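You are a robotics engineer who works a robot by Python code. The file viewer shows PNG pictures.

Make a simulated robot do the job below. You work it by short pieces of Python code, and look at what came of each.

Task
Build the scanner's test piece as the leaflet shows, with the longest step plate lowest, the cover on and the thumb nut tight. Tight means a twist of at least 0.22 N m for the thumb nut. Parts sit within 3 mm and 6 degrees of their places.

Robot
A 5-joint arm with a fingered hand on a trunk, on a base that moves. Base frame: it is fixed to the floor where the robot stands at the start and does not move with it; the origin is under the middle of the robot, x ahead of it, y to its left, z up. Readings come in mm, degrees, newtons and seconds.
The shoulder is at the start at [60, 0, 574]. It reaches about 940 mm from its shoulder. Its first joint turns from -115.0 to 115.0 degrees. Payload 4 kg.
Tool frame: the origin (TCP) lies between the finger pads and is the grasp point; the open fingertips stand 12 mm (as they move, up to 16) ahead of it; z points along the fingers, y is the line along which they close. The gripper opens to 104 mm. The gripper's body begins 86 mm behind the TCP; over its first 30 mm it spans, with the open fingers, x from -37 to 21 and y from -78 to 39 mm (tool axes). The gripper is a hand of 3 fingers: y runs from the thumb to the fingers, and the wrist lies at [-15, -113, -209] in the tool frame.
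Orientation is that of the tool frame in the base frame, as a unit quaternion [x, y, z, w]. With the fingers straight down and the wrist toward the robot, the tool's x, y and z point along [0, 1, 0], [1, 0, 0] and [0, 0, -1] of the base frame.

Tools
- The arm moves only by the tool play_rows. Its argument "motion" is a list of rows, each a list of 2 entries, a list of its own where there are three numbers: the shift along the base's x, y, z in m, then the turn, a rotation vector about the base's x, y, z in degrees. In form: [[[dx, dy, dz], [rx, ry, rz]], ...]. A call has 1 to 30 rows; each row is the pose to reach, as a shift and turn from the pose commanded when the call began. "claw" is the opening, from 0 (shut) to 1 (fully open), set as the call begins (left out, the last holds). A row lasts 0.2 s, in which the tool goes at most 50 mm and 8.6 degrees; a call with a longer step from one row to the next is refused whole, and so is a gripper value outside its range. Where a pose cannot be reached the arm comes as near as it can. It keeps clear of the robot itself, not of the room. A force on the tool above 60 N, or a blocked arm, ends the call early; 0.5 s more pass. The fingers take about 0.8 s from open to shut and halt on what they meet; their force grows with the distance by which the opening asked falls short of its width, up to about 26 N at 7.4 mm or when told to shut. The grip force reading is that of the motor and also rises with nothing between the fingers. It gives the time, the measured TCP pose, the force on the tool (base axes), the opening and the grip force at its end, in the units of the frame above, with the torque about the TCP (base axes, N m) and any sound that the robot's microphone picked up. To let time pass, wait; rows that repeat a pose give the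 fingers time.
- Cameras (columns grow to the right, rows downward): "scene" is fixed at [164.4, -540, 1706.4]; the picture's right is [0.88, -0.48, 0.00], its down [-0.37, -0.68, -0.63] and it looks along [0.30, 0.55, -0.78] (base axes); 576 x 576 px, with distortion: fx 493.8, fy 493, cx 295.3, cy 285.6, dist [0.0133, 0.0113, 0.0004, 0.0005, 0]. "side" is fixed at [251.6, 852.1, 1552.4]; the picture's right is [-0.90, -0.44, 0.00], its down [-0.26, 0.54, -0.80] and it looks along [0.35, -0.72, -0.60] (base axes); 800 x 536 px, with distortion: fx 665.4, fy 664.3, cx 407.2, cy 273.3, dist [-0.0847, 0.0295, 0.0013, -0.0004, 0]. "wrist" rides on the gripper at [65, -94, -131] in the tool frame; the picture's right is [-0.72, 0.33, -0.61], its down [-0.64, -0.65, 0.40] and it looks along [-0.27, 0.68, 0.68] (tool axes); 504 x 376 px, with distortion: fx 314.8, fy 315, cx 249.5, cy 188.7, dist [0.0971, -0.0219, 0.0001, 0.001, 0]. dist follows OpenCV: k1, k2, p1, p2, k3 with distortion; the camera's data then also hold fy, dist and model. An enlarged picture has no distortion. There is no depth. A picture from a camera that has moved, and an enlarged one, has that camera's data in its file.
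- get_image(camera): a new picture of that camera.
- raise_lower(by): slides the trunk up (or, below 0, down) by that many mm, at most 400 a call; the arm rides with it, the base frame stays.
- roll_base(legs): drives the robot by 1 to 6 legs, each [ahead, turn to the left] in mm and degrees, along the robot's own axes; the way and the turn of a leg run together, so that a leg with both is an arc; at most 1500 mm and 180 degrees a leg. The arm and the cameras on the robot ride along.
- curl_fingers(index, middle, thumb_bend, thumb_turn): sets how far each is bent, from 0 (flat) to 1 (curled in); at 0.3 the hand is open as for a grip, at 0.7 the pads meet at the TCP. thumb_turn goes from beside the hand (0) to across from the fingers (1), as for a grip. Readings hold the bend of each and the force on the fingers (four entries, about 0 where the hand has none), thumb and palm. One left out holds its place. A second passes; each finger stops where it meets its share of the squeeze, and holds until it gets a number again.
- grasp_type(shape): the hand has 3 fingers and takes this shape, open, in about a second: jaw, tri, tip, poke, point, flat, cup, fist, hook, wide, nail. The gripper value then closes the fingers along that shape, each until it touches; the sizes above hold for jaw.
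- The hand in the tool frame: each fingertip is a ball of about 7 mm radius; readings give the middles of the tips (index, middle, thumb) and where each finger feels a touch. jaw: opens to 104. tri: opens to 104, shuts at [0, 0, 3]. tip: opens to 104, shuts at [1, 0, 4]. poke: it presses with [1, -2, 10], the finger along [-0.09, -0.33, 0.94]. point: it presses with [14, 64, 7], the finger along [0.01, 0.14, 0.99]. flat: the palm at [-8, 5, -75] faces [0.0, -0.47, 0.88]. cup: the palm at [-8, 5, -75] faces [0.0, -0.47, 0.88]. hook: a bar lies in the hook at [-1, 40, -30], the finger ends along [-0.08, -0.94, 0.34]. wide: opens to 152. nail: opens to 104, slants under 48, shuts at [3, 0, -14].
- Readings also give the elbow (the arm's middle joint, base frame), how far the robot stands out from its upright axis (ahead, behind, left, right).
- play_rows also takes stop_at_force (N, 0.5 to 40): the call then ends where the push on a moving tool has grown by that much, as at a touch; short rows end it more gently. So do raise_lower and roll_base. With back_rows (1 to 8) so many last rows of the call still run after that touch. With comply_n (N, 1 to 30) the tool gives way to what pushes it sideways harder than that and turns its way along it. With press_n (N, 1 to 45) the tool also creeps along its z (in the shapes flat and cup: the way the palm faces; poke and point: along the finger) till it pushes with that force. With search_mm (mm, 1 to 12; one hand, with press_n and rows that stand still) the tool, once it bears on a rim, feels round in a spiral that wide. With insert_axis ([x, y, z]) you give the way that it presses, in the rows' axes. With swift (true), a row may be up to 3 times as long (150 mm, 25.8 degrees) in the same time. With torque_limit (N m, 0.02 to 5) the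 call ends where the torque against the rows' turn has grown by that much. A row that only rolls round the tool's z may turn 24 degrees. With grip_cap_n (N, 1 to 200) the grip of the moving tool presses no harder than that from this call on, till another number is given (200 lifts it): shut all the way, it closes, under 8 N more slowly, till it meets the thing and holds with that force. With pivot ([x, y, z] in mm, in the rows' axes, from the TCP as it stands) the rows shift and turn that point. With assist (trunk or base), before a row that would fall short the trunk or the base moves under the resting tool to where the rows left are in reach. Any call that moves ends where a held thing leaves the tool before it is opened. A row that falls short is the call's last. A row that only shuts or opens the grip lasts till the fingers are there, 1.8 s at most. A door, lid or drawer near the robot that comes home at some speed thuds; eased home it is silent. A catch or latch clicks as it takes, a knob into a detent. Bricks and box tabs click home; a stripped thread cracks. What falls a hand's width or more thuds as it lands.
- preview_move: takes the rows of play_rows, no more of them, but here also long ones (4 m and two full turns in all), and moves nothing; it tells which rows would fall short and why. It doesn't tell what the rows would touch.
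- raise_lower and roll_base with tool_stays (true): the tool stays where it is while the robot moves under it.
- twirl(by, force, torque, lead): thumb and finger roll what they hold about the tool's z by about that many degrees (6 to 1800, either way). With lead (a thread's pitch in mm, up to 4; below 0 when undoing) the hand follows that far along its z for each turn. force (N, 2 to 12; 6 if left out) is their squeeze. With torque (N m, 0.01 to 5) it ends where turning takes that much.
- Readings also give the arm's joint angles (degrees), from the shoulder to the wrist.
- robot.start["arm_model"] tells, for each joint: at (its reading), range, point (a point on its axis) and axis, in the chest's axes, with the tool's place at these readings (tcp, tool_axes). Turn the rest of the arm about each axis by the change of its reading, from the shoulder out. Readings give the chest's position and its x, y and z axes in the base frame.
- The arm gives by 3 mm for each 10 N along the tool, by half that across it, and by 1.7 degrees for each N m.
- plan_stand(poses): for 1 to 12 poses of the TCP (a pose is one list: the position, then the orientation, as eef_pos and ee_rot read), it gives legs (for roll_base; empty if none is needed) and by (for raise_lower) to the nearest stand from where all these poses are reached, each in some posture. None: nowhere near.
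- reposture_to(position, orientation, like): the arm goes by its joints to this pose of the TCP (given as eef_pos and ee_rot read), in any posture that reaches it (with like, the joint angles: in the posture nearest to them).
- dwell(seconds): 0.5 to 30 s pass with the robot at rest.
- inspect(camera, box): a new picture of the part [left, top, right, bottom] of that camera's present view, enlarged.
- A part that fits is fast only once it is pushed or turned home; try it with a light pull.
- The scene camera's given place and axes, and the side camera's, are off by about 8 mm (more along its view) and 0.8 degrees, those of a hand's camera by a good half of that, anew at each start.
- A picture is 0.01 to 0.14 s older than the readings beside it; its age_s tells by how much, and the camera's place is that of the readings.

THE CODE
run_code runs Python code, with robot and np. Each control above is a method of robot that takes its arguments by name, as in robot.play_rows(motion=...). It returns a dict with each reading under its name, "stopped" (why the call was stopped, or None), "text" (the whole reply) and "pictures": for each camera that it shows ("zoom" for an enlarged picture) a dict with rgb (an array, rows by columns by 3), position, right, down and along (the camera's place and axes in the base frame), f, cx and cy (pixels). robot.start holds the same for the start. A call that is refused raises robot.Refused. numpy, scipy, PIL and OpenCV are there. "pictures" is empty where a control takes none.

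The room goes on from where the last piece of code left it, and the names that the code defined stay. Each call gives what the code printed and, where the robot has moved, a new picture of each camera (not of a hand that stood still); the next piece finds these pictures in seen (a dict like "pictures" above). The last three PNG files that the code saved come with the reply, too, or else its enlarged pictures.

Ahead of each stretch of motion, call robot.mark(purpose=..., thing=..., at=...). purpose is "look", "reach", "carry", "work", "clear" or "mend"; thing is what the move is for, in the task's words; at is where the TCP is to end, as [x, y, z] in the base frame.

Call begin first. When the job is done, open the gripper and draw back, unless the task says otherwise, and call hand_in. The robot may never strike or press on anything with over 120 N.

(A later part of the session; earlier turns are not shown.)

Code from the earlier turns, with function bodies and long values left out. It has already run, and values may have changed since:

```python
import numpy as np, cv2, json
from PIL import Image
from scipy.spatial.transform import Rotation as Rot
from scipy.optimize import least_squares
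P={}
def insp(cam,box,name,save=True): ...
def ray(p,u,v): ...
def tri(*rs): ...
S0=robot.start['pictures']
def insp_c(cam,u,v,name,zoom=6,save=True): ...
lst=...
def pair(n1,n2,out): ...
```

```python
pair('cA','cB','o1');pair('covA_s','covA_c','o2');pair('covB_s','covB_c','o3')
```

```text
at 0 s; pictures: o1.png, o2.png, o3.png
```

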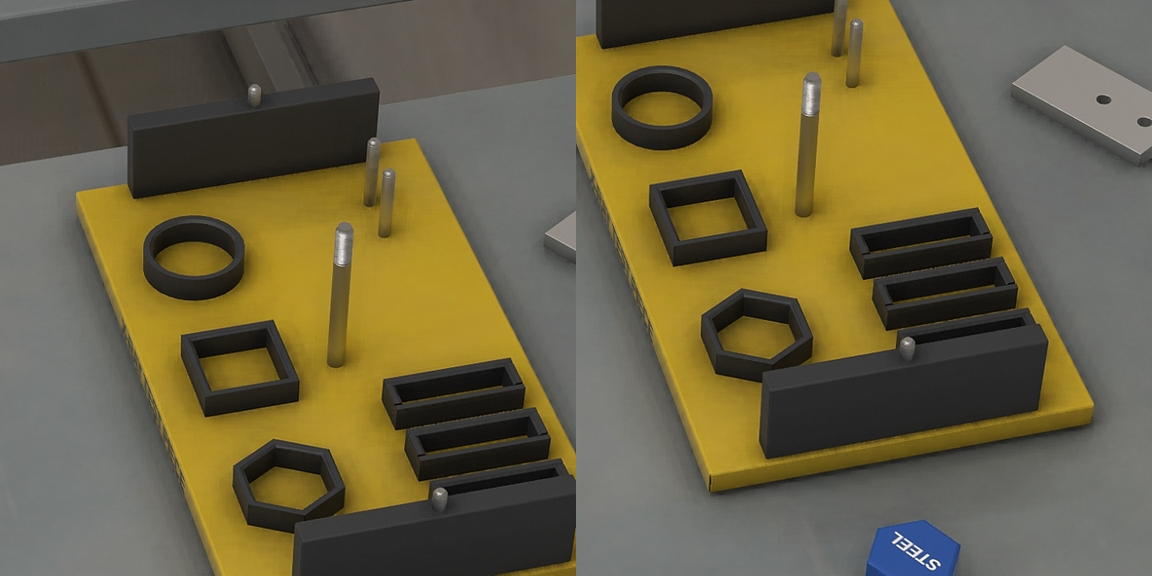

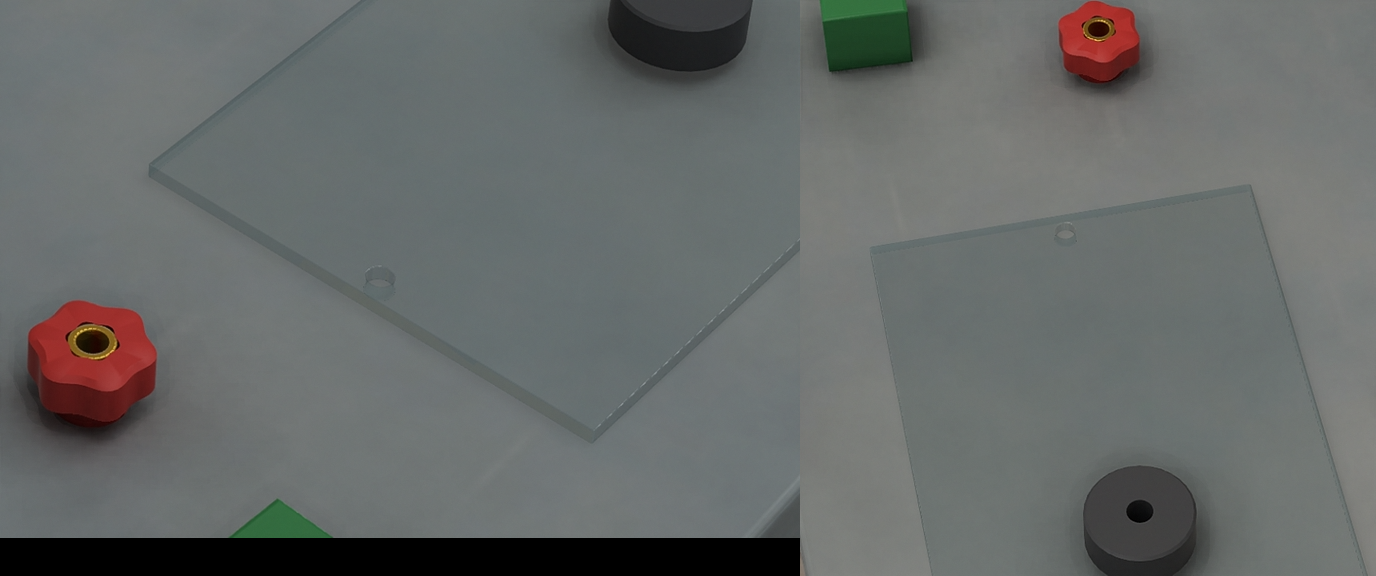

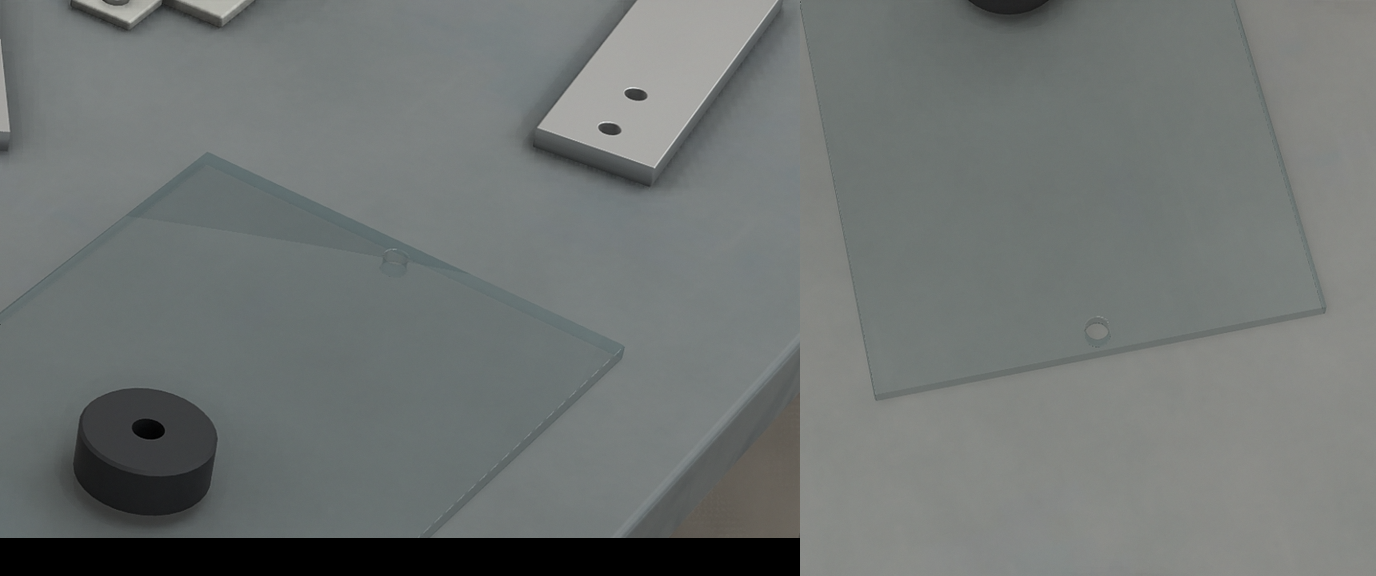

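```python
CAL={'side':np.zeros(6),'scene':np.zeros(6),'wrist':np.zeros(6)}
def camRT(p,cal=None):
    c=(cal or CAL)[p['cam']]
    R=np.array([p['right'],p['down'],p['along']],float).T
    u,_,vt=np.linalg.svd(R);R=u@vt
    return R@Rot.from_rotvec(np.radians(c[3:])).as_matrix(), np.array(p['position'],float)+R@c[:3]
def proj(p,X,cal=None):
    R,t=camRT(p,cal);Y=(np.atleast_2d(X)-t)@R
    x=Y[:,0]/Y[:,2];y=Y[:,1]/Y[:,2]
    if 'dist' in p:
        k1,k2,p1,p2,k3=p['dist'];r2=x*x+y*y;s=1+k1*r2+k2*r2*r2+k3*r2**3
        x,y=x*s+2*p1*x*y+p2*(r2+2*x*x),y*s+p1*(r2+2*y*y)+2*p2*x*y
    o=np.stack([p['cx']+p['f']*x,p['cy']+p.get('fy',p['f'])*y],1)
    return o[0] if np.ndim(X)==1 else o
def ray(p,u,v,cal=None):
    x=(u-p['cx'])/p['f']; y=(v-p['cy'])/p.get('fy',p['f'])
    if 'dist' in p:
        x,y=cv2.undistortPoints(np.array([[[x,y]]],float),np.eye(3),np.array(p['dist']))[0,0]
    R,t=camRT(p,cal);d=R@np.array([x,y,1.]);return t,d/np.linalg.norm(d)
def onz(p,u,v,z):
    o,d=ray(p,u,v);return o+d*(z-o[2])/d[2]
for k in S0: S0[k]['cam']=k;P[k+'0']=S0[k]
OBS={}
def addp(n,a,b,L):
    for i,(x,y) in enumerate(L): OBS[f'{n}_{i}']=[(a,x),(b,y)]
addp('p120','p120_s','p120_c',[((345,337),(219,121)),((371,302),(248,196)),((273,337),(264,61)),((390,376),(143,103)),((408,165),(432,479)),((518,199),(302,529))])
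addp('p96','p96_s','p96_c',[((403,331),(189.5,224.5)),((400,290),(250,265)),((343,352),(191,163)),((467,357),(123,245)),((333,182),(450,337)),((450,186),(387,423))])
addp('p72','p72_s','p72_c',[((441,201),(330,307)),((404,261),(289,285)),((394,162),(377,300)),((527,177),(325,341)),((271,355),(250,231)),((412,372),(197,271))])
addp('p48','p48_s','p48_c',[((370,275),(290,260)),((433,254),(295,314)),((307,257),(342,235)),((369,317),(233,228)),((434,214),(353,347)),((498,272),(239,341))])
OBS['nut']=[('covA_s',(93,342)),('covA_c',(299,29))]
OBS['boss']=[('covB_s',(148,429)),('covA_c',(340,511))]
OBS['stud']=[('sB',(386,173)),('cA',(344,226))]
OBS['pin1']=[('sA',(233,134)),('cA',(374,140))]
OBS['pin2']=[('sA',(319,79)),('cA',(389,172))]
OBS['wp1']=[('sA',(205,289)),('cA',(254,87))]
OBS['wp2']=[('sC',(402,114)),('cB',(331,340))]
OBS['rs1']=[('cards_s',(258,407)),('cards_c',(168,6))]
addp('cube','cube_s','cube_c',[((395,155),(328,293)),((501,228),(244,302)),((409,303),(237,242)),((303,227),(319,233))])
names=list(OBS)
X0=np.array([tri(*[ray(P[a],*b) for a,b in OBS[n]])[0] for n in names])
def res(x):
    cal={'side':x[:6],'scene':x[6:12]};X=x[13:].reshape(-1,3);r=[]
    for n,Xi in zip(names,X):
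        for a,b in OBS[n]: r+=list((proj(P[a],Xi,cal)-b)/1.0)
        if n[0]=='p' and n[1]!='i': r.append((Xi[2]-x[12])/0.05)
    for c in (x[:6],x[6:12]): r+=list(c/np.array([4,4,7,.5,.5,.5]))
    return np.array(r)
s=least_squares(res,np.r_[np.zeros(12),812,X0.ravel()],loss='soft_l1',f_scale=2)
CAL['side']=s.x[:6];CAL['scene']=s.x[6:12];print(CAL,s.x[12],np.sqrt(np.mean(s.fun**2)))
PT=dict(zip(names,s.x[13:].reshape(-1,3)))
for n in names: print(n,PT[n],[np.round(proj(P[a],PT[n])-b,1) for a,b in OBS[n]])
zt=s.x[12]-8
for uv in [(208,167),(289,575),(429,132)]: print('table',onz(P['scene0'],*uv,zt))
for uv in [(728,217),(478,130),(47,364),(440,535)]: print('table s',onz(P['side0'],*uv,zt))
for uv in [(403,214),(476,348),(559,333)]: print('leaf',onz(P['scene0'],*uv,zt))
print(tri(ray(P['scene0'],486,118),ray(P['side0'],203,157)))
for uv in [(203,148),(414,118)]: print('table2',onz(P['scene0'],*uv,zt))
```

```text
{'side': array([-1.25, -2.03, -2.81,  0.25, -0.47,  0.04]), 'scene': array([-1.09,  1.97,  3.73, -0.3 , -0.99,  0.36]), 'wrist': array([0., 0., 0., 0., 0., 0.])} 813.9406493563247 0.3856984556751923
p120_0 [ 340.19 -264.58  813.94] [array([-0. ,  0.1]), array([-0.,  0.])]
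p120_1 [ 336.49 -288.37  813.95] [array([-0.2,  1. ]), array([0.2, 0.4])]
p120_2 [ 361.62 -254.92  813.93] [array([ 0.5, -1.1]), array([-0.1, -0.7])]
p120_3 [ 322.6  -248.72  813.94] [array([-0.5, -0.1]), array([-0.4,  0.3])]
p120_4 [ 341.85 -381.14  813.94] [array([ 0.3, -0.7]), array([-0.1, -0.3])]
p120_5 [ 303.15 -374.98  813.94] [array([0. , 0.3]), array([0.1, 0.1])]
p96_0 [ 539.73 -181.7   813.95] [array([-0.2,  0.6]), array([0.1, 0.3])]
p96_1 [ 548.54 -204.03  813.94] [array([-0.3,  0.2]), array([-0.2,  0.4])]
p96_2 [ 553.57 -162.22  813.94] [array([-0.5, -0.2]), array([-0.4,  0.4])]
p96_3 [ 516.11 -177.14  813.94] [array([0.6, 0.1]), array([ 0.5, -0.5])]
p96_4 [ 590.79 -257.07  813.94] [array([ 0.8, -0.2]), array([ 0.4, -0.8])]
p96_5 [ 553.91 -271.92  813.94] [array([-0.3,  0.2]), array([-0.1,  0.3])]
p72_0 [922.18 311.2  813.94] [array([-0.3, -0. ]), array([-0.2,  0.8])]
p72_1 [915.08 334.08 813.94] [array([-0.2, -0.1]), array([-0.2,  0.5])]
p72_2 [944.74 304.81 813.94] [array([0.1, 0.5]), array([0.5, 0.1])]
p72_3 [906.81 293.01 813.94] [array([0.4, 0.4]), array([ 0.6, -0.7])]
p72_4 [922.53 377.13 813.94] [array([-0.1, -0.3]), array([-0.4,  0. ])]
p72_5 [884.31 365.31 813.93] [array([ 0.3, -0.3]), array([-0.2, -1.5])]
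p48_0 [ 688.19 -110.87  813.94] [array([ 0.2, -0. ]), array([ 0.1, -0.2])]
p48_1 [ 674.88 -130.95  813.94] [array([-0.4, -0.4]), array([-0.4,  0.3])]
p48_2 [ 711.35 -111.21  813.94] [array([-0.3, -0.3]), array([-0.4,  0.3])]
p48_3 [678.62 -89.27 813.94] [array([-0.1,  0.1]), array([0. , 0.2])]
p48_4 [ 684.16 -152.4   813.94] [array([-0.4, -0.3]), array([-0.4,  0.4])]
p48_5 [ 650.99 -130.49  813.94] [array([0.9, 0.6]), array([ 0.9, -0.8])]
nut [522.88 175.28 828.45] [array([-0.2, -0.2]), array([-0.4,  0.3])]
boss [427.99 -32.94 827.62] [array([-0.1, -0. ]), array([-0.1,  0.1])]
stud [746.1  329.02 895.7 ] [array([-0.2, -0.2]), array([-0.3,  0.3])]
pin1 [819.89 418.61 856.36] [array([-0.1, -0.1]), array([-0.2,  0.2])]
pin2 [813.54 395.24 855.97] [array([-0.1, -0.1]), array([-0.1,  0.1])]
wp1 [782.78 465.88 869.59] [array([0.1, 0.1]), array([ 0.1, -0.1])]
wp2 [709.29 192.11 869.41] [array([0.1, 0.1]), array([ 0.1, -0.1])]
rs1 [ 510.04 -275.38  812.23] [array([-0., -0.]), array([-0.,  0.])]
cube_0 [457.22 213.79 837.75] [array([0.2, 0.1]), array([ 0.3, -0.2])]
cube_1 [425.54 225.14 838.41] [array([-0.1, -0.1]), array([-0.2,  0.1])]
cube_2 [437.01 256.56 838.25] [array([-0., -0.]), array([-0.,  0.])]
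cube_3 [468.59 245.36 837.76] [array([0.4, 0.2]), array([ 0.6, -0.4])]
table [477.57 603.72 805.94]
table [ 203.21 -412.04  805.94]
table [1130.6   425.28  805.94]
table s [ 170.6  -547.14  805.94]
table s [ 825.86 -721.9   805.94]
table s [1127.7   429.04  805.94]
table s [426.25 420.41 805.94]
leaf [847.98 169.63 805.94]
leaf [ 739.44 -234.23  805.94]
leaf [ 916.63 -289.52  805.94]
(array([ 990.41,  123.75, 1068.49]), [np.float64(1.8303726727698917), np.float64(1.8303726727698257)])
table2 [498.65 695.13 805.94]
table2 [1136.43  508.3   805.94]
at 0 s; pictures: none, as the robot has not moved
```

```python
insp('scene',[0,276,300,576],'rb1');insp('side',[500,200,800,536],'rb2');insp('side',[0,360,260,536],'rb3')
```

```text
at 0 s; pictures: rb1.png, rb2.png, rb3.png
```

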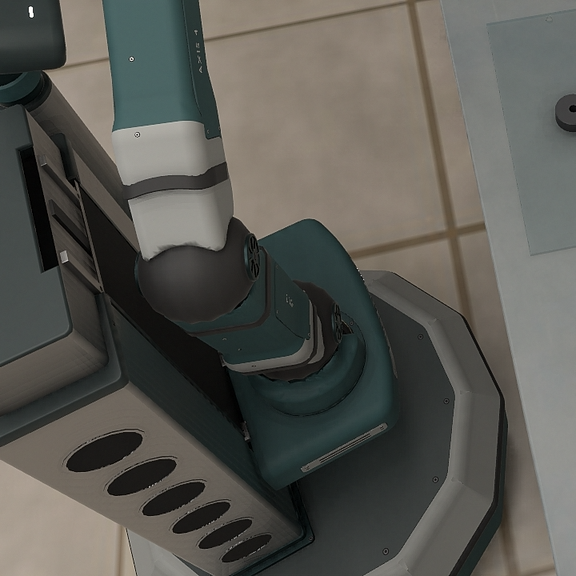

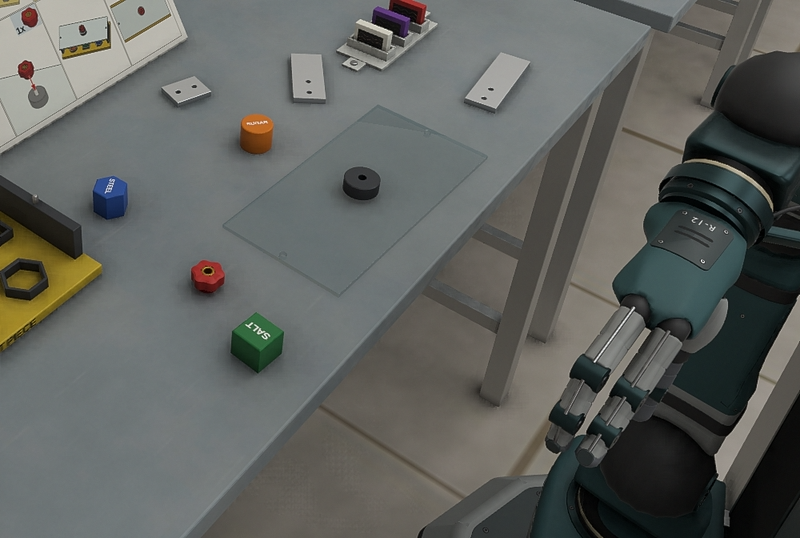

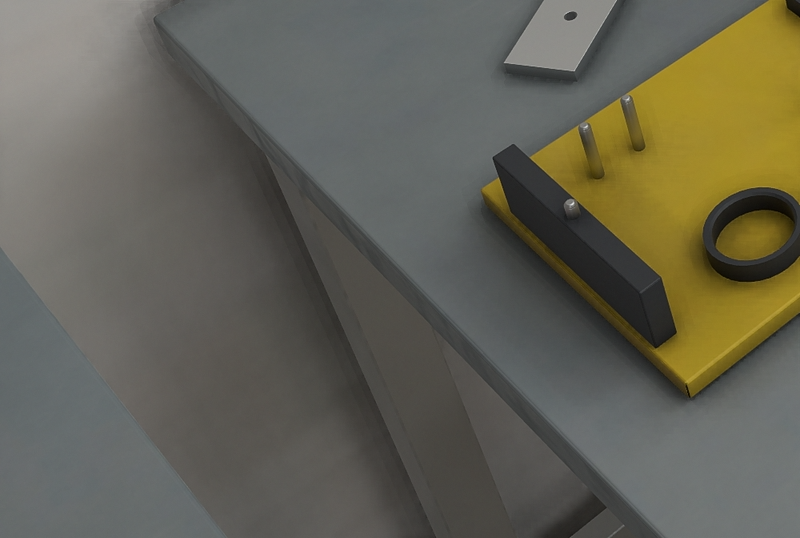

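```python
insp('side',[590,330,760,480],'leg1');insp('side',[650,190,783,279],'leg2');insp('scene',[90,380,286,576],'rb4')
```

```text
at 0 s; pictures: leg1.png, leg2.png, rb4.png
```

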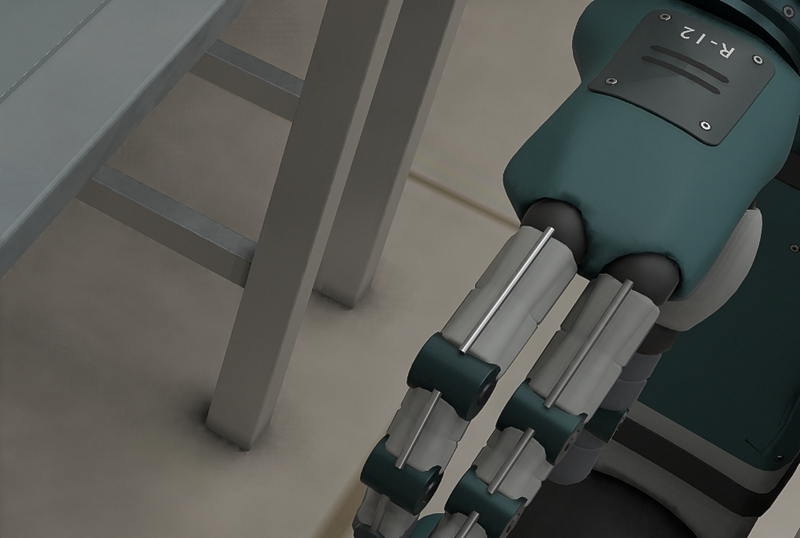

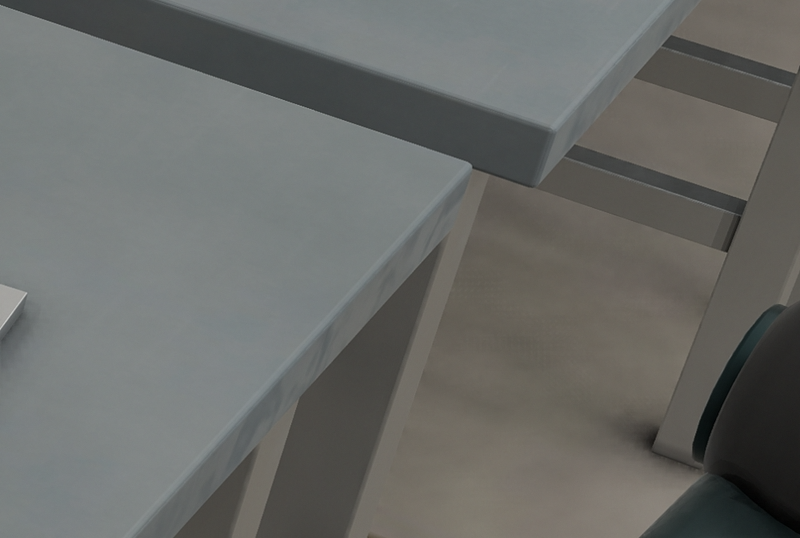

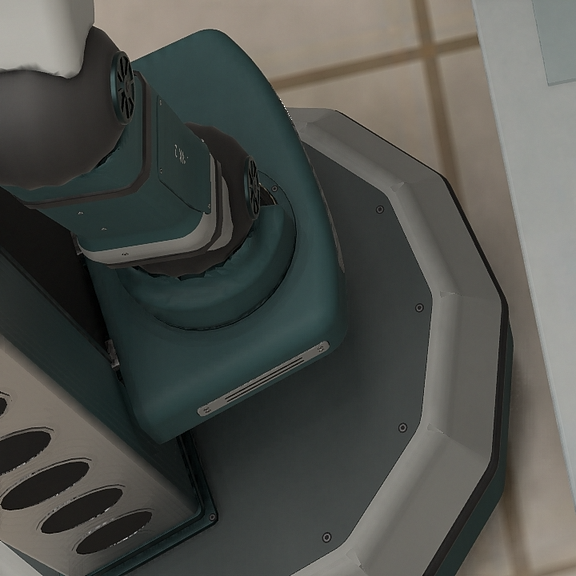

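```python
TH=np.radians(74.97)
ea=np.array([np.cos(TH),np.sin(TH),0]);eb=np.array([np.sin(TH),-np.cos(TH),0]);ez=np.array([0,0,1.])
def ab(X): X=np.asarray(X,float);return np.stack([X@eb,X@ea,X[...,2]],-1)   # (b depth, a along, z)
def w(b,a,z): return b*eb+a*ea+z*ez
for uv in [(205,425),(246,450),(266,428),(354,308)]: print('leg',ab(onz(P['leg1'],*uv,0)))
print('corner',ab(onz(P['leg2'],470,165,zt)), ab(onz(P['scene0'],208,167,zt)))
for z in (150,200,250):
    print(z,[ (np.round(onz(P['rb4'],*uv,z)[:2]),round(float(np.linalg.norm(onz(P['rb4'],*uv,z)[:2])))) for uv in [(336,110),(444,177),(507,309),(497,466)]])
for z in (430,470,500):
    print(z,[np.round(onz(P['rb4'],*uv,z)[:2]) for uv in [(215,28),(285,105),(338,250),(335,335),(150,430),(210,328),(297,235)]])
for n in PT: print(n,ab(PT[n]))
print(robot.start['text'])
```

```text
leg [ 375.11 -440.22    0.  ]
leg [ 337.98 -439.02    0.  ]
leg [ 335.61 -470.7    -0.  ]
leg [ 335.73 -642.45   -0.  ]
corner [ 306.22 -488.39  805.94] [304.68 706.91 805.94]
150 [(array([199., 217.]), 294), (array([274.,  88.]), 287), (array([273., -71.]), 282), (array([ 199., -199.]), 282)]
200 [(array([198., 193.]), 276), (array([270.,  68.]), 278), (array([269., -86.]), 283), (array([ 198., -210.]), 289)]
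250 [(array([196., 169.]), 259), (array([266.,  47.]), 271), (array([ 266., -101.]), 284), (array([ 197., -221.]), 296)]
430 [array([121., 215.]), array([153., 108.]), array([146., -40.]), array([ 117., -105.]), array([ -43., -102.]), array([ 26., -49.]), array([119., -11.])]
470 [array([122., 191.]), array([153.,  88.]), array([146., -56.]), array([ 118., -119.]), array([ -36., -116.]), array([ 31., -64.]), array([120., -27.])]
500 [array([124., 174.]), array([153.,  73.]), array([147., -68.]), array([ 119., -129.]), array([ -31., -126.]), array([ 34., -76.]), array([121., -40.])]
p120_0 [ 397.17 -167.31  813.94]
p120_1 [ 399.76 -191.24  813.95]
p120_2 [ 415.36 -152.43  813.93]
p120_3 [ 376.07 -156.55  813.94]
p120_4 [ 429.   -279.45  813.94]
p120_5 [ 390.02 -283.54  813.94]
p96_0 [568.38 -35.52 813.95]
p96_1 [582.69 -54.8  813.94]
p96_2 [576.7  -13.12 813.94]
p96_3 [544.39 -37.24 813.94]
p96_4 [637.24 -95.07 813.94]
p96_5 [ 605.47 -118.97  813.94]
p72_0 [809.93 539.7  813.94]
p72_1 [797.14 559.96 813.94]
p72_2 [833.38 539.38 813.94]
p72_3 [799.8  518.15 813.94]
p72_4 [793.17 603.47 813.94]
p72_5 [759.32 582.14 813.93]
p48_0 [693.4   71.39 813.94]
p48_1 [685.75  48.54 813.94]
p48_2 [715.85  77.07 813.94]
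p48_3 [678.56  89.77 813.94]
p48_4 [700.27  30.23 813.94]
p48_5 [662.56  42.79 813.94]
nut [459.54 304.88 828.45]
boss [421.89  79.18 827.62]
stud [635.25 511.25 895.7 ]
pin1 [683.29 616.91 856.36]
pin2 [683.22 592.69 855.97]
wp1 [635.19 652.94 869.59]
wp2 [635.21 369.47 869.41]
rs1 [ 564.01 -133.69  812.23]
cube_0 [386.14 325.05 837.75]
cube_1 [352.6  327.79 838.41]
cube_2 [355.52 361.11 838.25]
cube_3 [388.93 358.48 837.76]
time: 0.0
eef_pos: [174.3, 376.9, 1021.8]
ee_rot: [0.176, 0.953, 0.246, 0.025]
force: [0.0, -1.0, -0.3]
wrist_torque: [0.01, 0.0, 0.0]
width: 103.8
gripper_force: 0.0
shape: jaw
bend: [0.3, 0.3, 0.3, 0.97]
finger forces: [0.0, 0.0, 0.0, 0.1, 0.0, 0.0]
fingertips: [[5.8, 57.7, 3.2], [-10.6, 59.1, 4.0], [-0.3, -59.1, 1.8]]
joint angles: [-70.6, -17.8, 0.0, 71.0, 0.0, 61.2, 2.4]
elbow: [40.0, -62.7, 908.5]
trunk travel left (down, up): [-87.0, 903.0]
robot x, y, heading: [-4.2, 0.6, 0.0]
stands out: [286.0, 286.0, 440.0, 326.0]
chest position: [-0.4, 0.1, 573.8]
chest axes: [[1.0, 0.0, 0.0], [0.0, 1.0, -0.0001], [0.0, 0.0001, 1.0]]
at 0 s; pictures: none, as the robot has not moved
```

```python
def T2(a,ua,b,ub):
    X,e=tri(ray(P[a],*ua),ray(P[b],*ub));return np.round(ab(X),1),round(e[0],2)
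print('sq',T2('sB',(413,453),'cA',(274,320)),T2('sB',(547,355),'cA',(299,381)),T2('sB',(663,438),'cA',(205,394)))
print('studbase',T2('sB',(423,391),'cA',(336,362)),'pinbase',T2('sA',(261,234),'cA',(370,203)))
print('ring',T2('sA',(577,338),'cA',(194,249)))
print('slot1',T2('sB',(336,164),'cA',(512,358)),T2('sB',(482,268),'cA',(382,380)),T2('sB',(543,226),'cA',(394,407)),T2('sB',(397,124),'cA',(524,385)))
print('slot2',T2('sB',(437,97),'cA',(536,408)),T2('sB',(583,197),'cA',(404,430)),T2('sB',(641,158),'cA',(417,458)),T2('sB',(496,59),'cA',(550,435)))
print('slot3',T2('sB',(534,33),'cA',(562,459)),T2('sB',(681,130),'cA',(429,482)))
print('wall2',T2('sC',(238,56),'cB',(465,321)),T2('sC',(270,36),'cB',(471,333)),T2('sC',(551,252),'cB',(184,372)),T2('sC',(581,231),'cB',(190,385)))
for n,L in {'white':[((265,255),(307,49)),((281,243),(321,84)),((405,290),(164,120)),((391,303),(151,86))],
            'purple':[((331,207),(367,192)),((347,195),(381,226)),((471,239),(219,266)),((456,252),(206,230))],
            'red':[((397,158),(429,343)),((412,147),(446,381)),((535,190),(280,424)),((521,202),(266,386))]}.items():
    print(n,[T2('cards_s',a,'cards_c',b) for a,b in L])
print('cover',T2('covA_s',(149,164),'covA_c',(450,185)),T2('covA_s',(594,431),'covA_c',(70,247)),T2('covB_s',(208,152),'covB_c',(526,306)),T2('covB_s',(624,348),'covB_c',(75,393)))
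print('covholes',T2('covA_s',(380,276),'covA_c',(265,231)),T2('covB_s',(395,256),'covB_c',(297,327)))
pair('hex_s','hex_c','o1');pair('cyl_s','cyl_c','o2');pair('nut_s','nut_c','o3')
```

```text
sq (array([612.1, 532.5, 832.1]), np.float64(0.32)) (array([611.8, 489.8, 832.3]), np.float64(0.03)) (array([568.5, 490. , 833.7]), np.float64(0.34))
studbase (array([635.9, 511.7, 820.1]), np.float64(0.01)) pinbase (array([683.7, 617.1, 820.5]), np.float64(0.03))
ring (array([590.2, 590.6, 832.1]), np.float64(0.15))
slot1 (array([707.5, 481.2, 831.9]), np.float64(0.26)) (array([647.4, 481. , 832.6]), np.float64(0.09)) (array([646.6, 461.3, 833.6]), np.float64(0.11)) (array([706.3, 461.4, 833.1]), np.float64(0.22))
slot2 (array([707.2, 447. , 832. ]), np.float64(0.0)) (array([647.1, 447. , 832.9]), np.float64(0.28)) (array([646.6, 427.6, 833.5]), np.float64(0.05)) (array([706.5, 427.3, 833.2]), np.float64(0.39))
slot3 (array([707.3, 412.9, 832.1]), np.float64(0.03)) (array([647.4, 412.8, 832.6]), np.float64(0.03))
wall2 (array([695.3, 375.1, 860.4]), np.float64(0.71)) (array([693.8, 365.1, 862.5]), np.float64(1.22)) (array([574.8, 375.2, 860.7]), np.float64(0.24)) (array([574.1, 365.4, 862.1]), np.float64(0.28))
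white [(array([ 589. , -170.1,  847. ]), np.float64(0.27)), (array([ 589.1, -181.2,  846.6]), np.float64(0.07)), (array([ 539.5, -180.9,  847.5]), np.float64(0.04)), (array([ 539.1, -170.2,  847.7]), np.float64(0.39))]
purple [(array([ 589.5, -215. ,  846.1]), np.float64(0.17)), (array([ 589.3, -225.5,  846.5]), np.float64(0.17)), (array([ 539.4, -225.6,  847.7]), np.float64(0.0)), (array([ 539.4, -214.9,  847.4]), np.float64(0.26))]
red [(array([ 589.1, -259.9,  846.8]), np.float64(0.04)), (array([ 589.4, -270.8,  846.6]), np.float64(0.14)), (array([ 539.6, -271. ,  847.5]), np.float64(0.15)), (array([ 539.5, -260.5,  847.3]), np.float64(0.38))]
cover (array([501.4, 226.1, 811. ]), np.float64(0.11)) (array([352. , 231.5, 811.7]), np.float64(0.06)) (array([491.5, -73.5, 811.4]), np.float64(0.19)) (array([342.1, -67.8, 811.1]), np.float64(0.07))
covholes (array([426.5, 221. , 811.7]), np.float64(0.22)) (array([417.2, -62.8, 811.7]), np.float64(0.1))
at 0 s; pictures: o1.png, o2.png, o3.png
```

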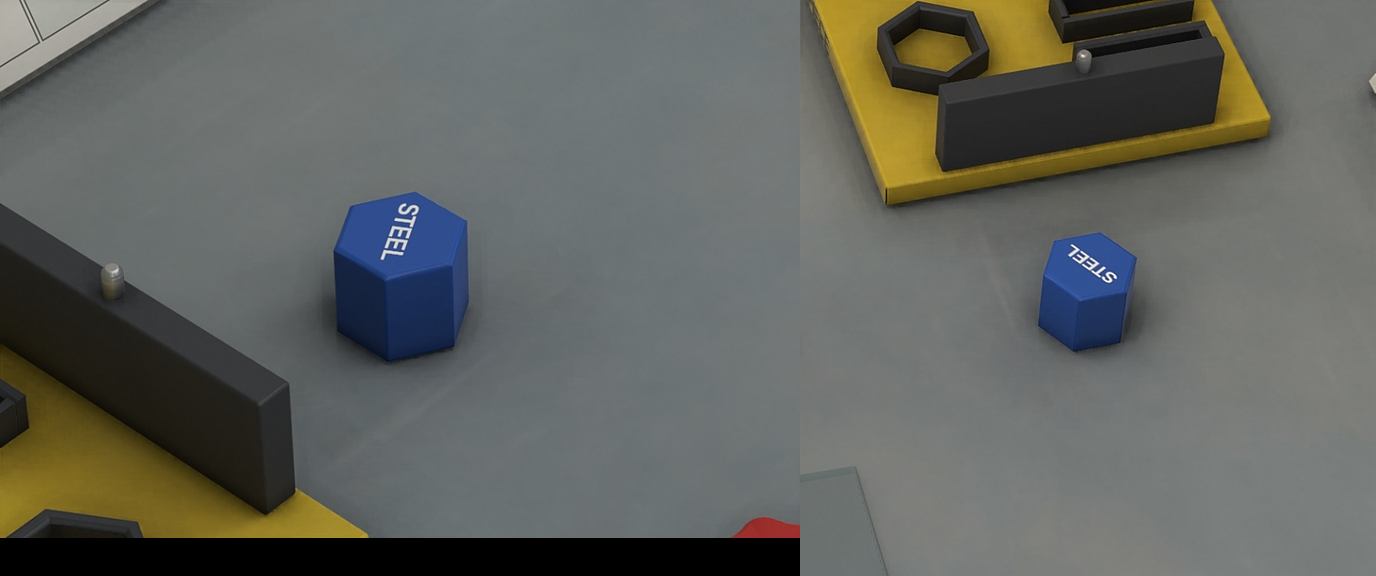

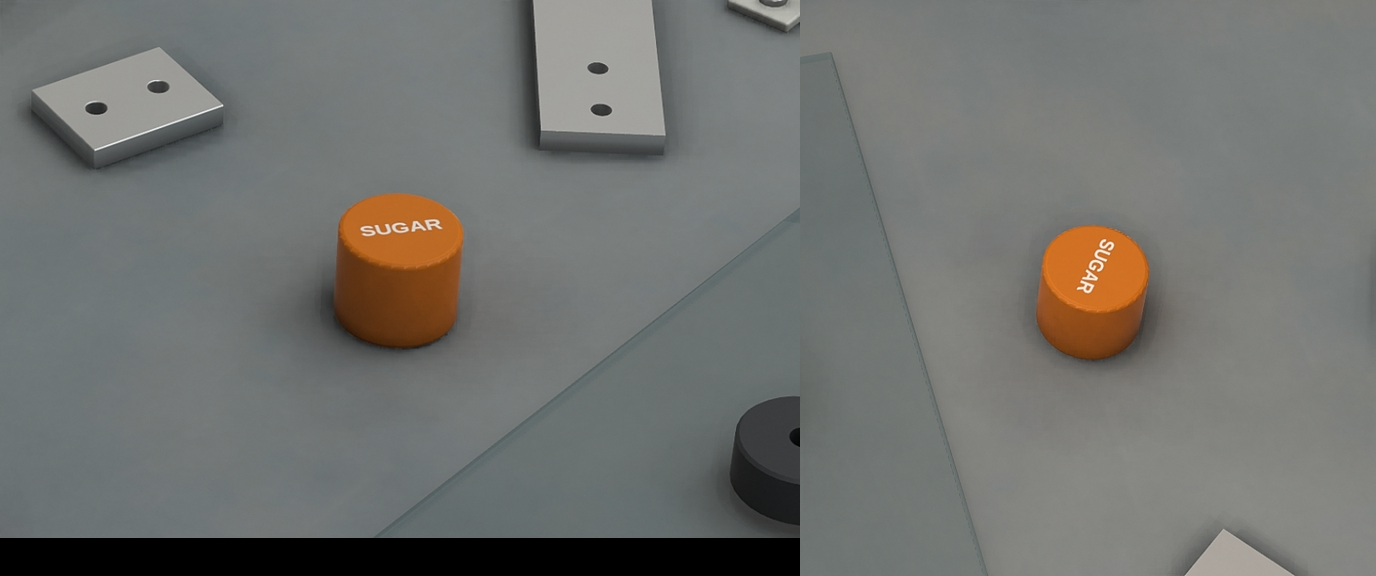

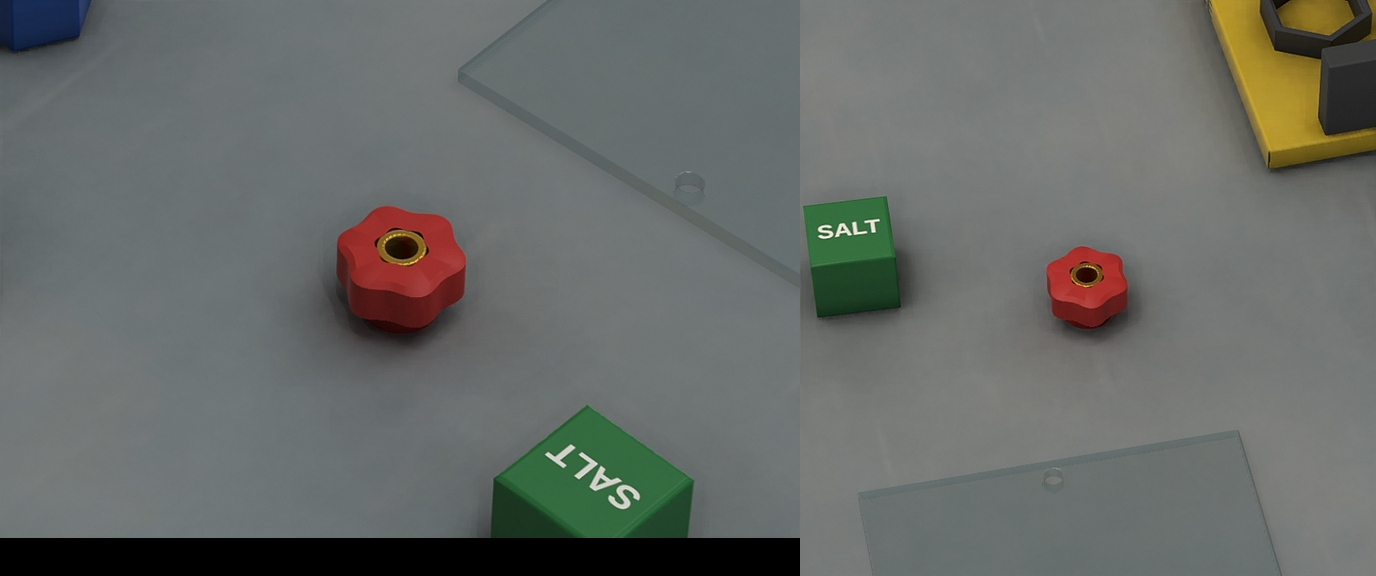

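```python
AM=robot.start['arm_model']
LOG=[]
ST={k:v for k,v in robot.start.items() if k not in('pictures',)}
def upd(r,tag='',quiet=False):
    global ST
    ST=dict(ST);ST.update({k:v for k,v in r.items() if k!='pictures'});LOG.append((tag,ST))
    if not quiet: show(tag)
    return r
def Rt(st=None): return Rot.from_quat((st or ST)['ee_rot']).as_matrix()
def pos(st=None): return np.array((st or ST)['eef_pos'],float)
def shoulder(st=None):
    st=st or ST;return np.array(st['chest position'])+np.array(st['chest axes'][0])*60
def Rdown(az):  # az in degrees from b towards a
    y=eb*np.cos(np.radians(az))+ea*np.sin(np.radians(az));z=-ez;return np.array([np.cross(y,z),y,z]).T
def ypr(R):
    y=R[:,1];az=np.degrees(np.arctan2(y@ea,y@eb));return np.r_[az,np.degrees(Rot.from_matrix(Rdown(az).T@R).as_rotvec())[:2]]
def heading(st=None):
    x=np.array((st or ST)['chest axes'][0]);return np.degrees(np.arctan2(x@ea,x@eb))
def show(tag=''):
    print(tag,'t',ST['time'],'stop',ST['stopped'],'| tcp',ab(pos()),'az,tx,ty',ypr(Rt()),'F',ST['force'],'Tq',ST['wrist_torque'],'w',ST['width'],'gf',ST['gripper_force'],'ff',ST['finger forces'],'\n    q',ST['joint angles'],'chest',ab(ST['chest position']),'head %.2f'%heading(),'out',ST['stands out'])
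def fk(q,st=None):
    st=st or ST
    p=np.array(AM['tcp'],float);R=np.array(AM['tool_axes'],float).T
    for i in (6,5,3,1,0):
        ax=np.array(AM['axis'][i],float);ax/=np.linalg.norm(ax);Q=Rot.from_rotvec(ax*np.radians(q[i]-AM['at'][i])).as_matrix();o=np.array(AM['point'][i])
        p=o+Q@(p-o);R=Q@R
    C=np.array(st['chest axes']).T;R=C@R;u,_,vt=np.linalg.svd(R)
    return np.array(st['chest position'])+C@p,u@vt
IDX=[0,1,3,5,6]
def ik(p,R,q0=None,st=None):
    q0=np.array(ST['joint angles'] if q0 is None else q0,float)
    lo=np.array([AM['range'][i][0] for i in IDX]);hi=np.array([AM['range'][i][1] for i in IDX])
    def f(x):
        q=q0.copy();q[IDX]=x;pp,RR=fk(q,st);return np.r_[pp-p,100*Rot.from_matrix(RR@R.T).as_rotvec()]
    s=least_squares(f,np.clip(q0[IDX],lo+.01,hi-.01),bounds=(lo,hi));q=q0.copy();q[IDX]=s.x
    return q,np.linalg.norm(s.fun[:3]),np.degrees(np.linalg.norm(s.fun[3:])/100)
robot.mark(purpose='reach',thing='longest step plate',at=[174,377,1422])
upd(robot.raise_lower(by=400),'up');print(fk(ST['joint angles'])[0],pos());print(ST['text'])
```

```text
up t 5.5 stop None | tcp [  71.81  409.32 1421.8 ] az,tx,ty [ 83.46 -28.52   2.49] F [-0.7, 0.1, -0.6] Tq [-0.01, 0.02, 0.02] w 103.8 gf 0.0 ff [0.1, 0.0, 0.1, 0.1, 0.0, 0.0] 
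    q [-70.6, -17.8, 0.0, 71.2, 0.0, 61.1, 2.4] chest [  0.47   0.95 973.9 ] head 15.03 out [286.0, 286.0, 440.0, 326.0]
[ 176.05  377.98 1420.85] [ 175.5  376.7 1421.8]
time: 5.5
eef_pos: [175.5, 376.7, 1421.8]
ee_rot: [0.176, 0.953, 0.246, 0.025]
force: [-0.7, 0.1, -0.6]
wrist_torque: [-0.01, 0.02, 0.02]
width: 103.8
gripper_force: 0.0
shape: jaw
bend: [0.3, 0.3, 0.3, 0.97]
finger forces: [0.1, 0.0, 0.1, 0.1, 0.0, 0.0]
fingertips: [[5.8, 57.7, 3.2], [-10.6, 59.1, 4.0], [-0.3, -59.1, 1.8]]
joint angles: [-70.6, -17.8, 0.0, 71.2, 0.0, 61.1, 2.4]
elbow: [37.3, -64.8, 1304.4]
trunk travel left (down, up): [-487.0, 503.0]
robot x, y, heading: [-4.2, 0.6, 0.0]
stands out: [286.0, 286.0, 440.0, 326.0]
chest position: [0.7, 0.8, 973.9]
chest axes: [[1.0, 0.0, 0.0], [0.0, 1.0, -0.0002], [0.0, 0.0002, 1.0]]
at 5 s; pictures: scene, wrist, side
```

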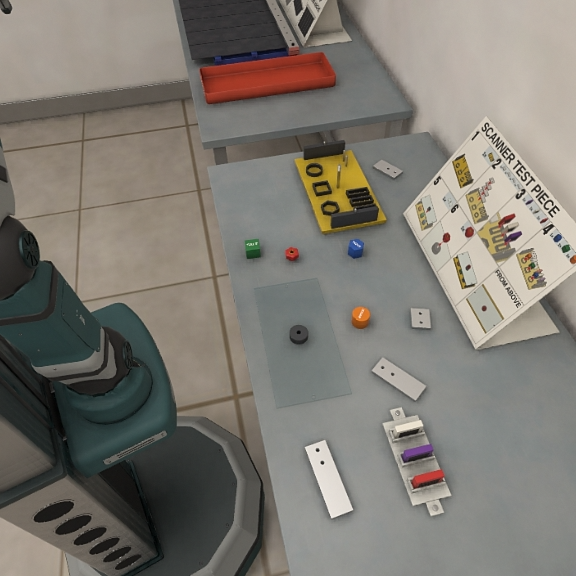

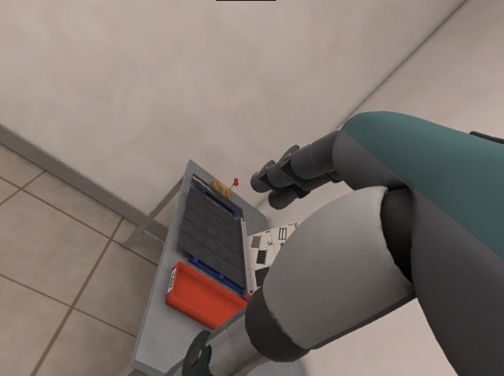

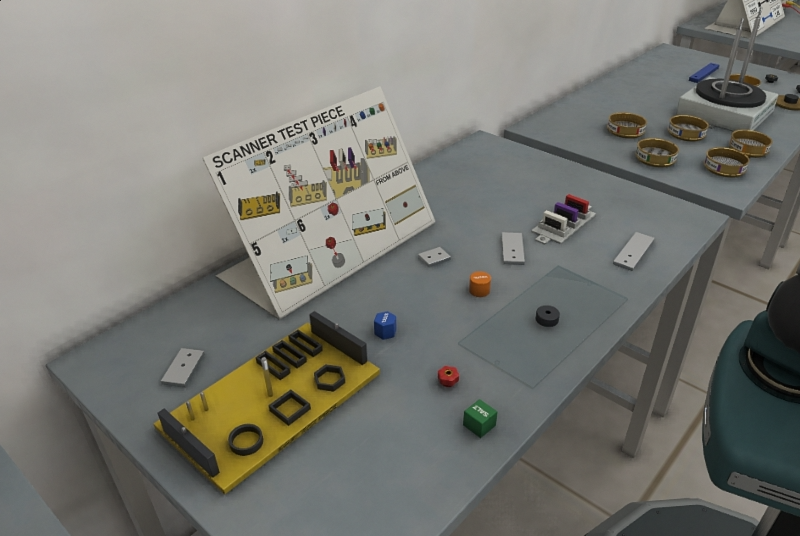

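```python
robot.mark(purpose='reach',thing='longest step plate',at=[-72,409,1422])
upd(robot.roll_base(legs=[[0,35]]),'turn');print(ST['text'])
```

```text
turn t 7.8 stop None | tcp [-178.07  376.29 1422.7 ] az,tx,ty [118.62 -28.5    2.43] F [0.3, 0.0, -0.4] Tq [0.0, -0.01, -0.01] w 103.8 gf 0.0 ff [0.1, 0.0, 0.1, 0.0, 0.0, 0.0] 
    q [-70.6, -17.8, 0.0, 71.1, 0.0, 61.1, 2.4] chest [  0.4    0.83 974.  ] head 50.26 out [286.0, 286.0, 440.0, 326.0]
time: 7.8
eef_pos: [-74.4, 409.6, 1422.7]
ee_rot: [-0.12, 0.962, 0.242, -0.05]
force: [0.3, 0.0, -0.4]
wrist_torque: [0.0, -0.01, -0.01]
width: 103.8
gripper_force: 0.0
shape: jaw
bend: [0.3, 0.3, 0.3, 0.97]
finger forces: [0.1, 0.0, 0.1, 0.0, 0.0, 0.0]
fingertips: [[5.8, 57.7, 3.2], [-10.6, 59.1, 4.0], [-0.3, -59.1, 1.8]]
joint angles: [-70.6, -17.8, 0.0, 71.1, 0.0, 61.1, 2.4]
elbow: [68.2, -30.1, 1307.6]
trunk travel left (down, up): [-487.0, 503.0]
robot x, y, heading: [5.9, -0.2, 35.1]
stands out: [286.0, 286.0, 440.0, 326.0]
chest position: [0.6, 0.7, 974.0]
chest axes: [[0.8168, 0.5769, 0.0], [-0.5769, 0.8168, -0.0001], [-0.0001, 0.0001, 1.0]]
at 8 s; pictures: scene, wrist, side
```

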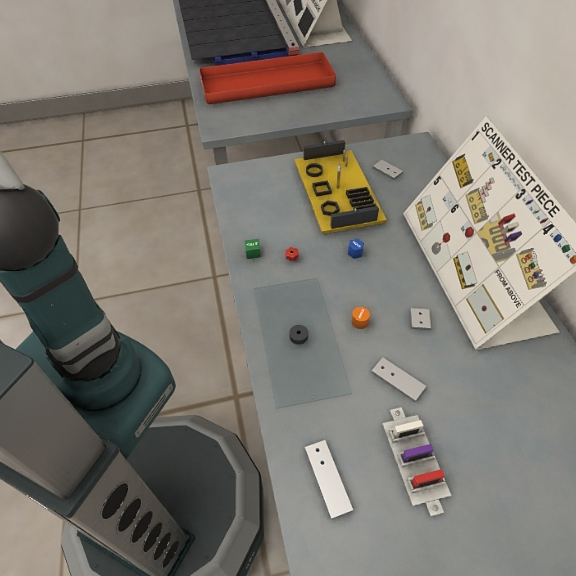

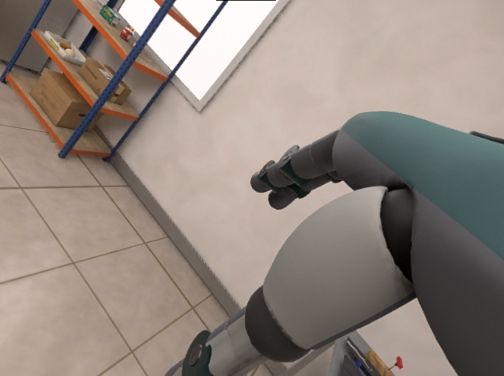

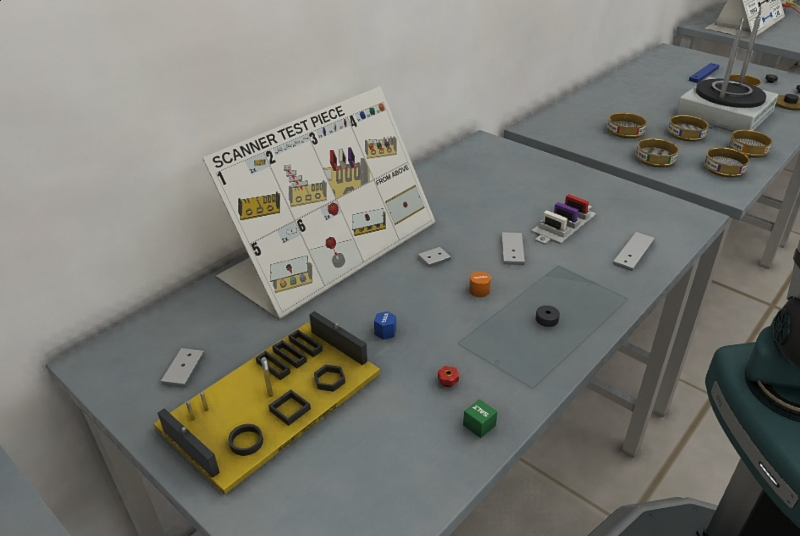

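```python
def rows_from(poses,p0,R0):
    return [[[float(v) for v in (p-p0)/1000],[float(v) for v in np.degrees(Rot.from_matrix(R@R0.T).as_rotvec())]] for p,R in poses]
def ease(n,ramp=0.25):
    t=np.linspace(0,1,400);v=np.clip(np.minimum(t,1-t)/ramp,0.15,1);s=np.r_[0,np.cumsum(v[1:]+v[:-1])];s/=s[-1]
    return np.interp(np.arange(1,n+1)/n,t,s)
def sample(fn,dmax=45,amax=7.8,ramp=0.25,nmin=2):
    for n in range(nmin,200):
        ps=[fn(0)]+[fn(s) for s in ease(n,ramp)]
        if all(np.linalg.norm(a[0]-b[0])<=dmax and np.degrees(Rot.from_matrix(a[1]@b[1].T).magnitude())<=amax for a,b in zip(ps,ps[1:])): return ps
def jrows(q1,**k):
    q0=np.array(ST['joint angles'],float);q1=np.array(q1,float)
    ps=sample(lambda s:fk(q0+(q1-q0)*s),**k);return rows_from(ps[1:],*ps[0]),ps
def az_for(p,st=None,flip=False):
    d=ab(p-shoulder(st));r=np.hypot(d[0],d[1]);return np.degrees(np.arctan2(d[1],d[0])-(-1 if flip else 1)*np.arcsin(15.06/r))
sh=ab(shoulder());azm=heading()-15
p1=w(sh[0]+420*np.cos(np.radians(azm+2)),sh[1]+420*np.sin(np.radians(azm+2)),1100)
q1,e1,e2=ik(p1,Rdown(az_for(p1)),[15,0,0,110,0,30,0]);print(q1,e1,e2,ab(p1))
rows,ps=jrows(q1);print(len(rows));print(robot.preview_move(motion=rows)['text'])
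```

```text
[ 15.04 -14.78   0.   111.21   0.    46.58   0.01] 0.001798056214561313 0.0076751930370295846 [ 373.01  301.27 1100.  ]
22
every row is in reach
fingertips at the last pose, as now bent (base frame): [[490.0, 219.0, 1097.0], [497.0, 204.0, 1096.0], [382.0, 173.0, 1098.0]]
at 8 s; pictures: scene, wrist, side
```

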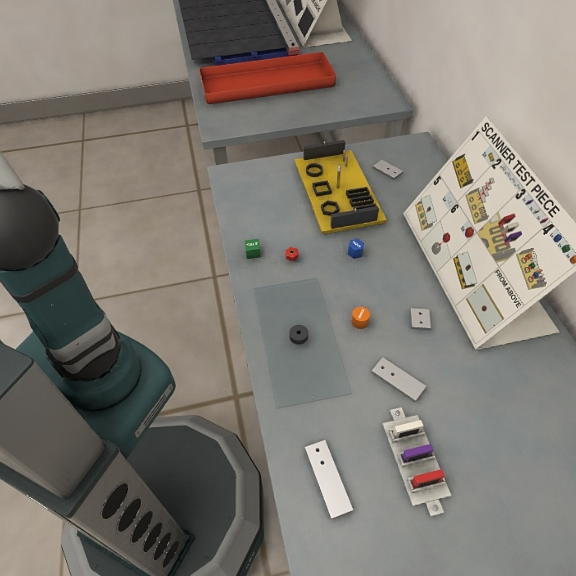

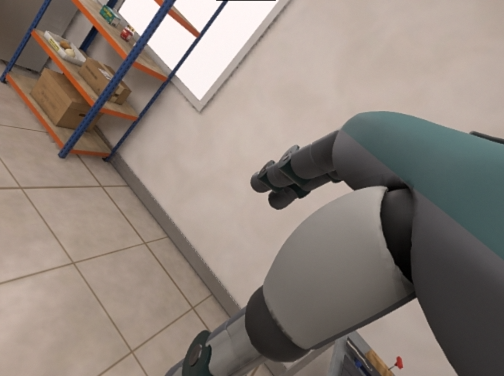

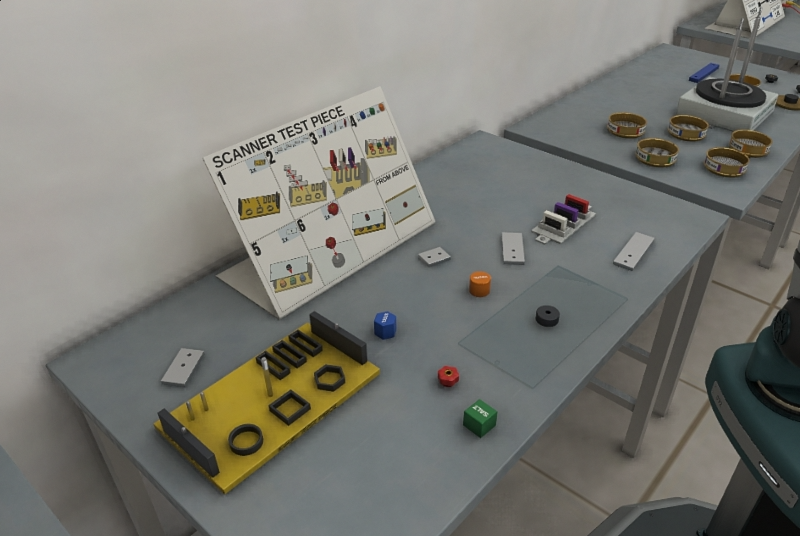

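```python
p1=w(sh[0]+440*np.cos(np.radians(azm+2)),sh[1]+440*np.sin(np.radians(azm+2)),1020)
q1,e1,e2=ik(p1,Rdown(az_for(p1)),[15,0,0,110,0,30,0]);print(q1,e1,e2,ab(p1))
rows,ps=jrows(q1)
robot.mark(purpose='reach',thing='longest step plate',at=[float(v) for v in p1])
upd(robot.play_rows(motion=rows,claw=0.55),'swing');print(ST['fingertips'],ST['bend'])
```

```text
[ 14.94  -9.64   0.   119.57   0.    33.08   0.01] 0.001742135287094213 0.0077680024282354345 [ 388.93  313.38 1020.  ]
swing t 13.0 stop None | tcp [ 390.2   312.17 1018.6 ] az,tx,ty [35.14  0.07  0.09] F [-0.1, -1.0, -0.6] Tq [0.01, -0.02, -0.01] w 56.2 gf 0.0 ff [0.1, 0.0, 0.1, 0.0, 0.1, 0.0] 
    q [15.0, -9.5, 0.0, 119.5, 0.0, 33.1, 0.1] chest [  0.4    0.83 974.  ] head 50.23 out [555.0, 286.0, 326.0, 326.0]
[[6.6, 36.0, 3.5], [-10.8, 35.9, 3.9], [-0.7, -35.9, 3.1]] [0.48, 0.48, 0.49, 1.0]
at 13 s; pictures: scene, wrist, side
```

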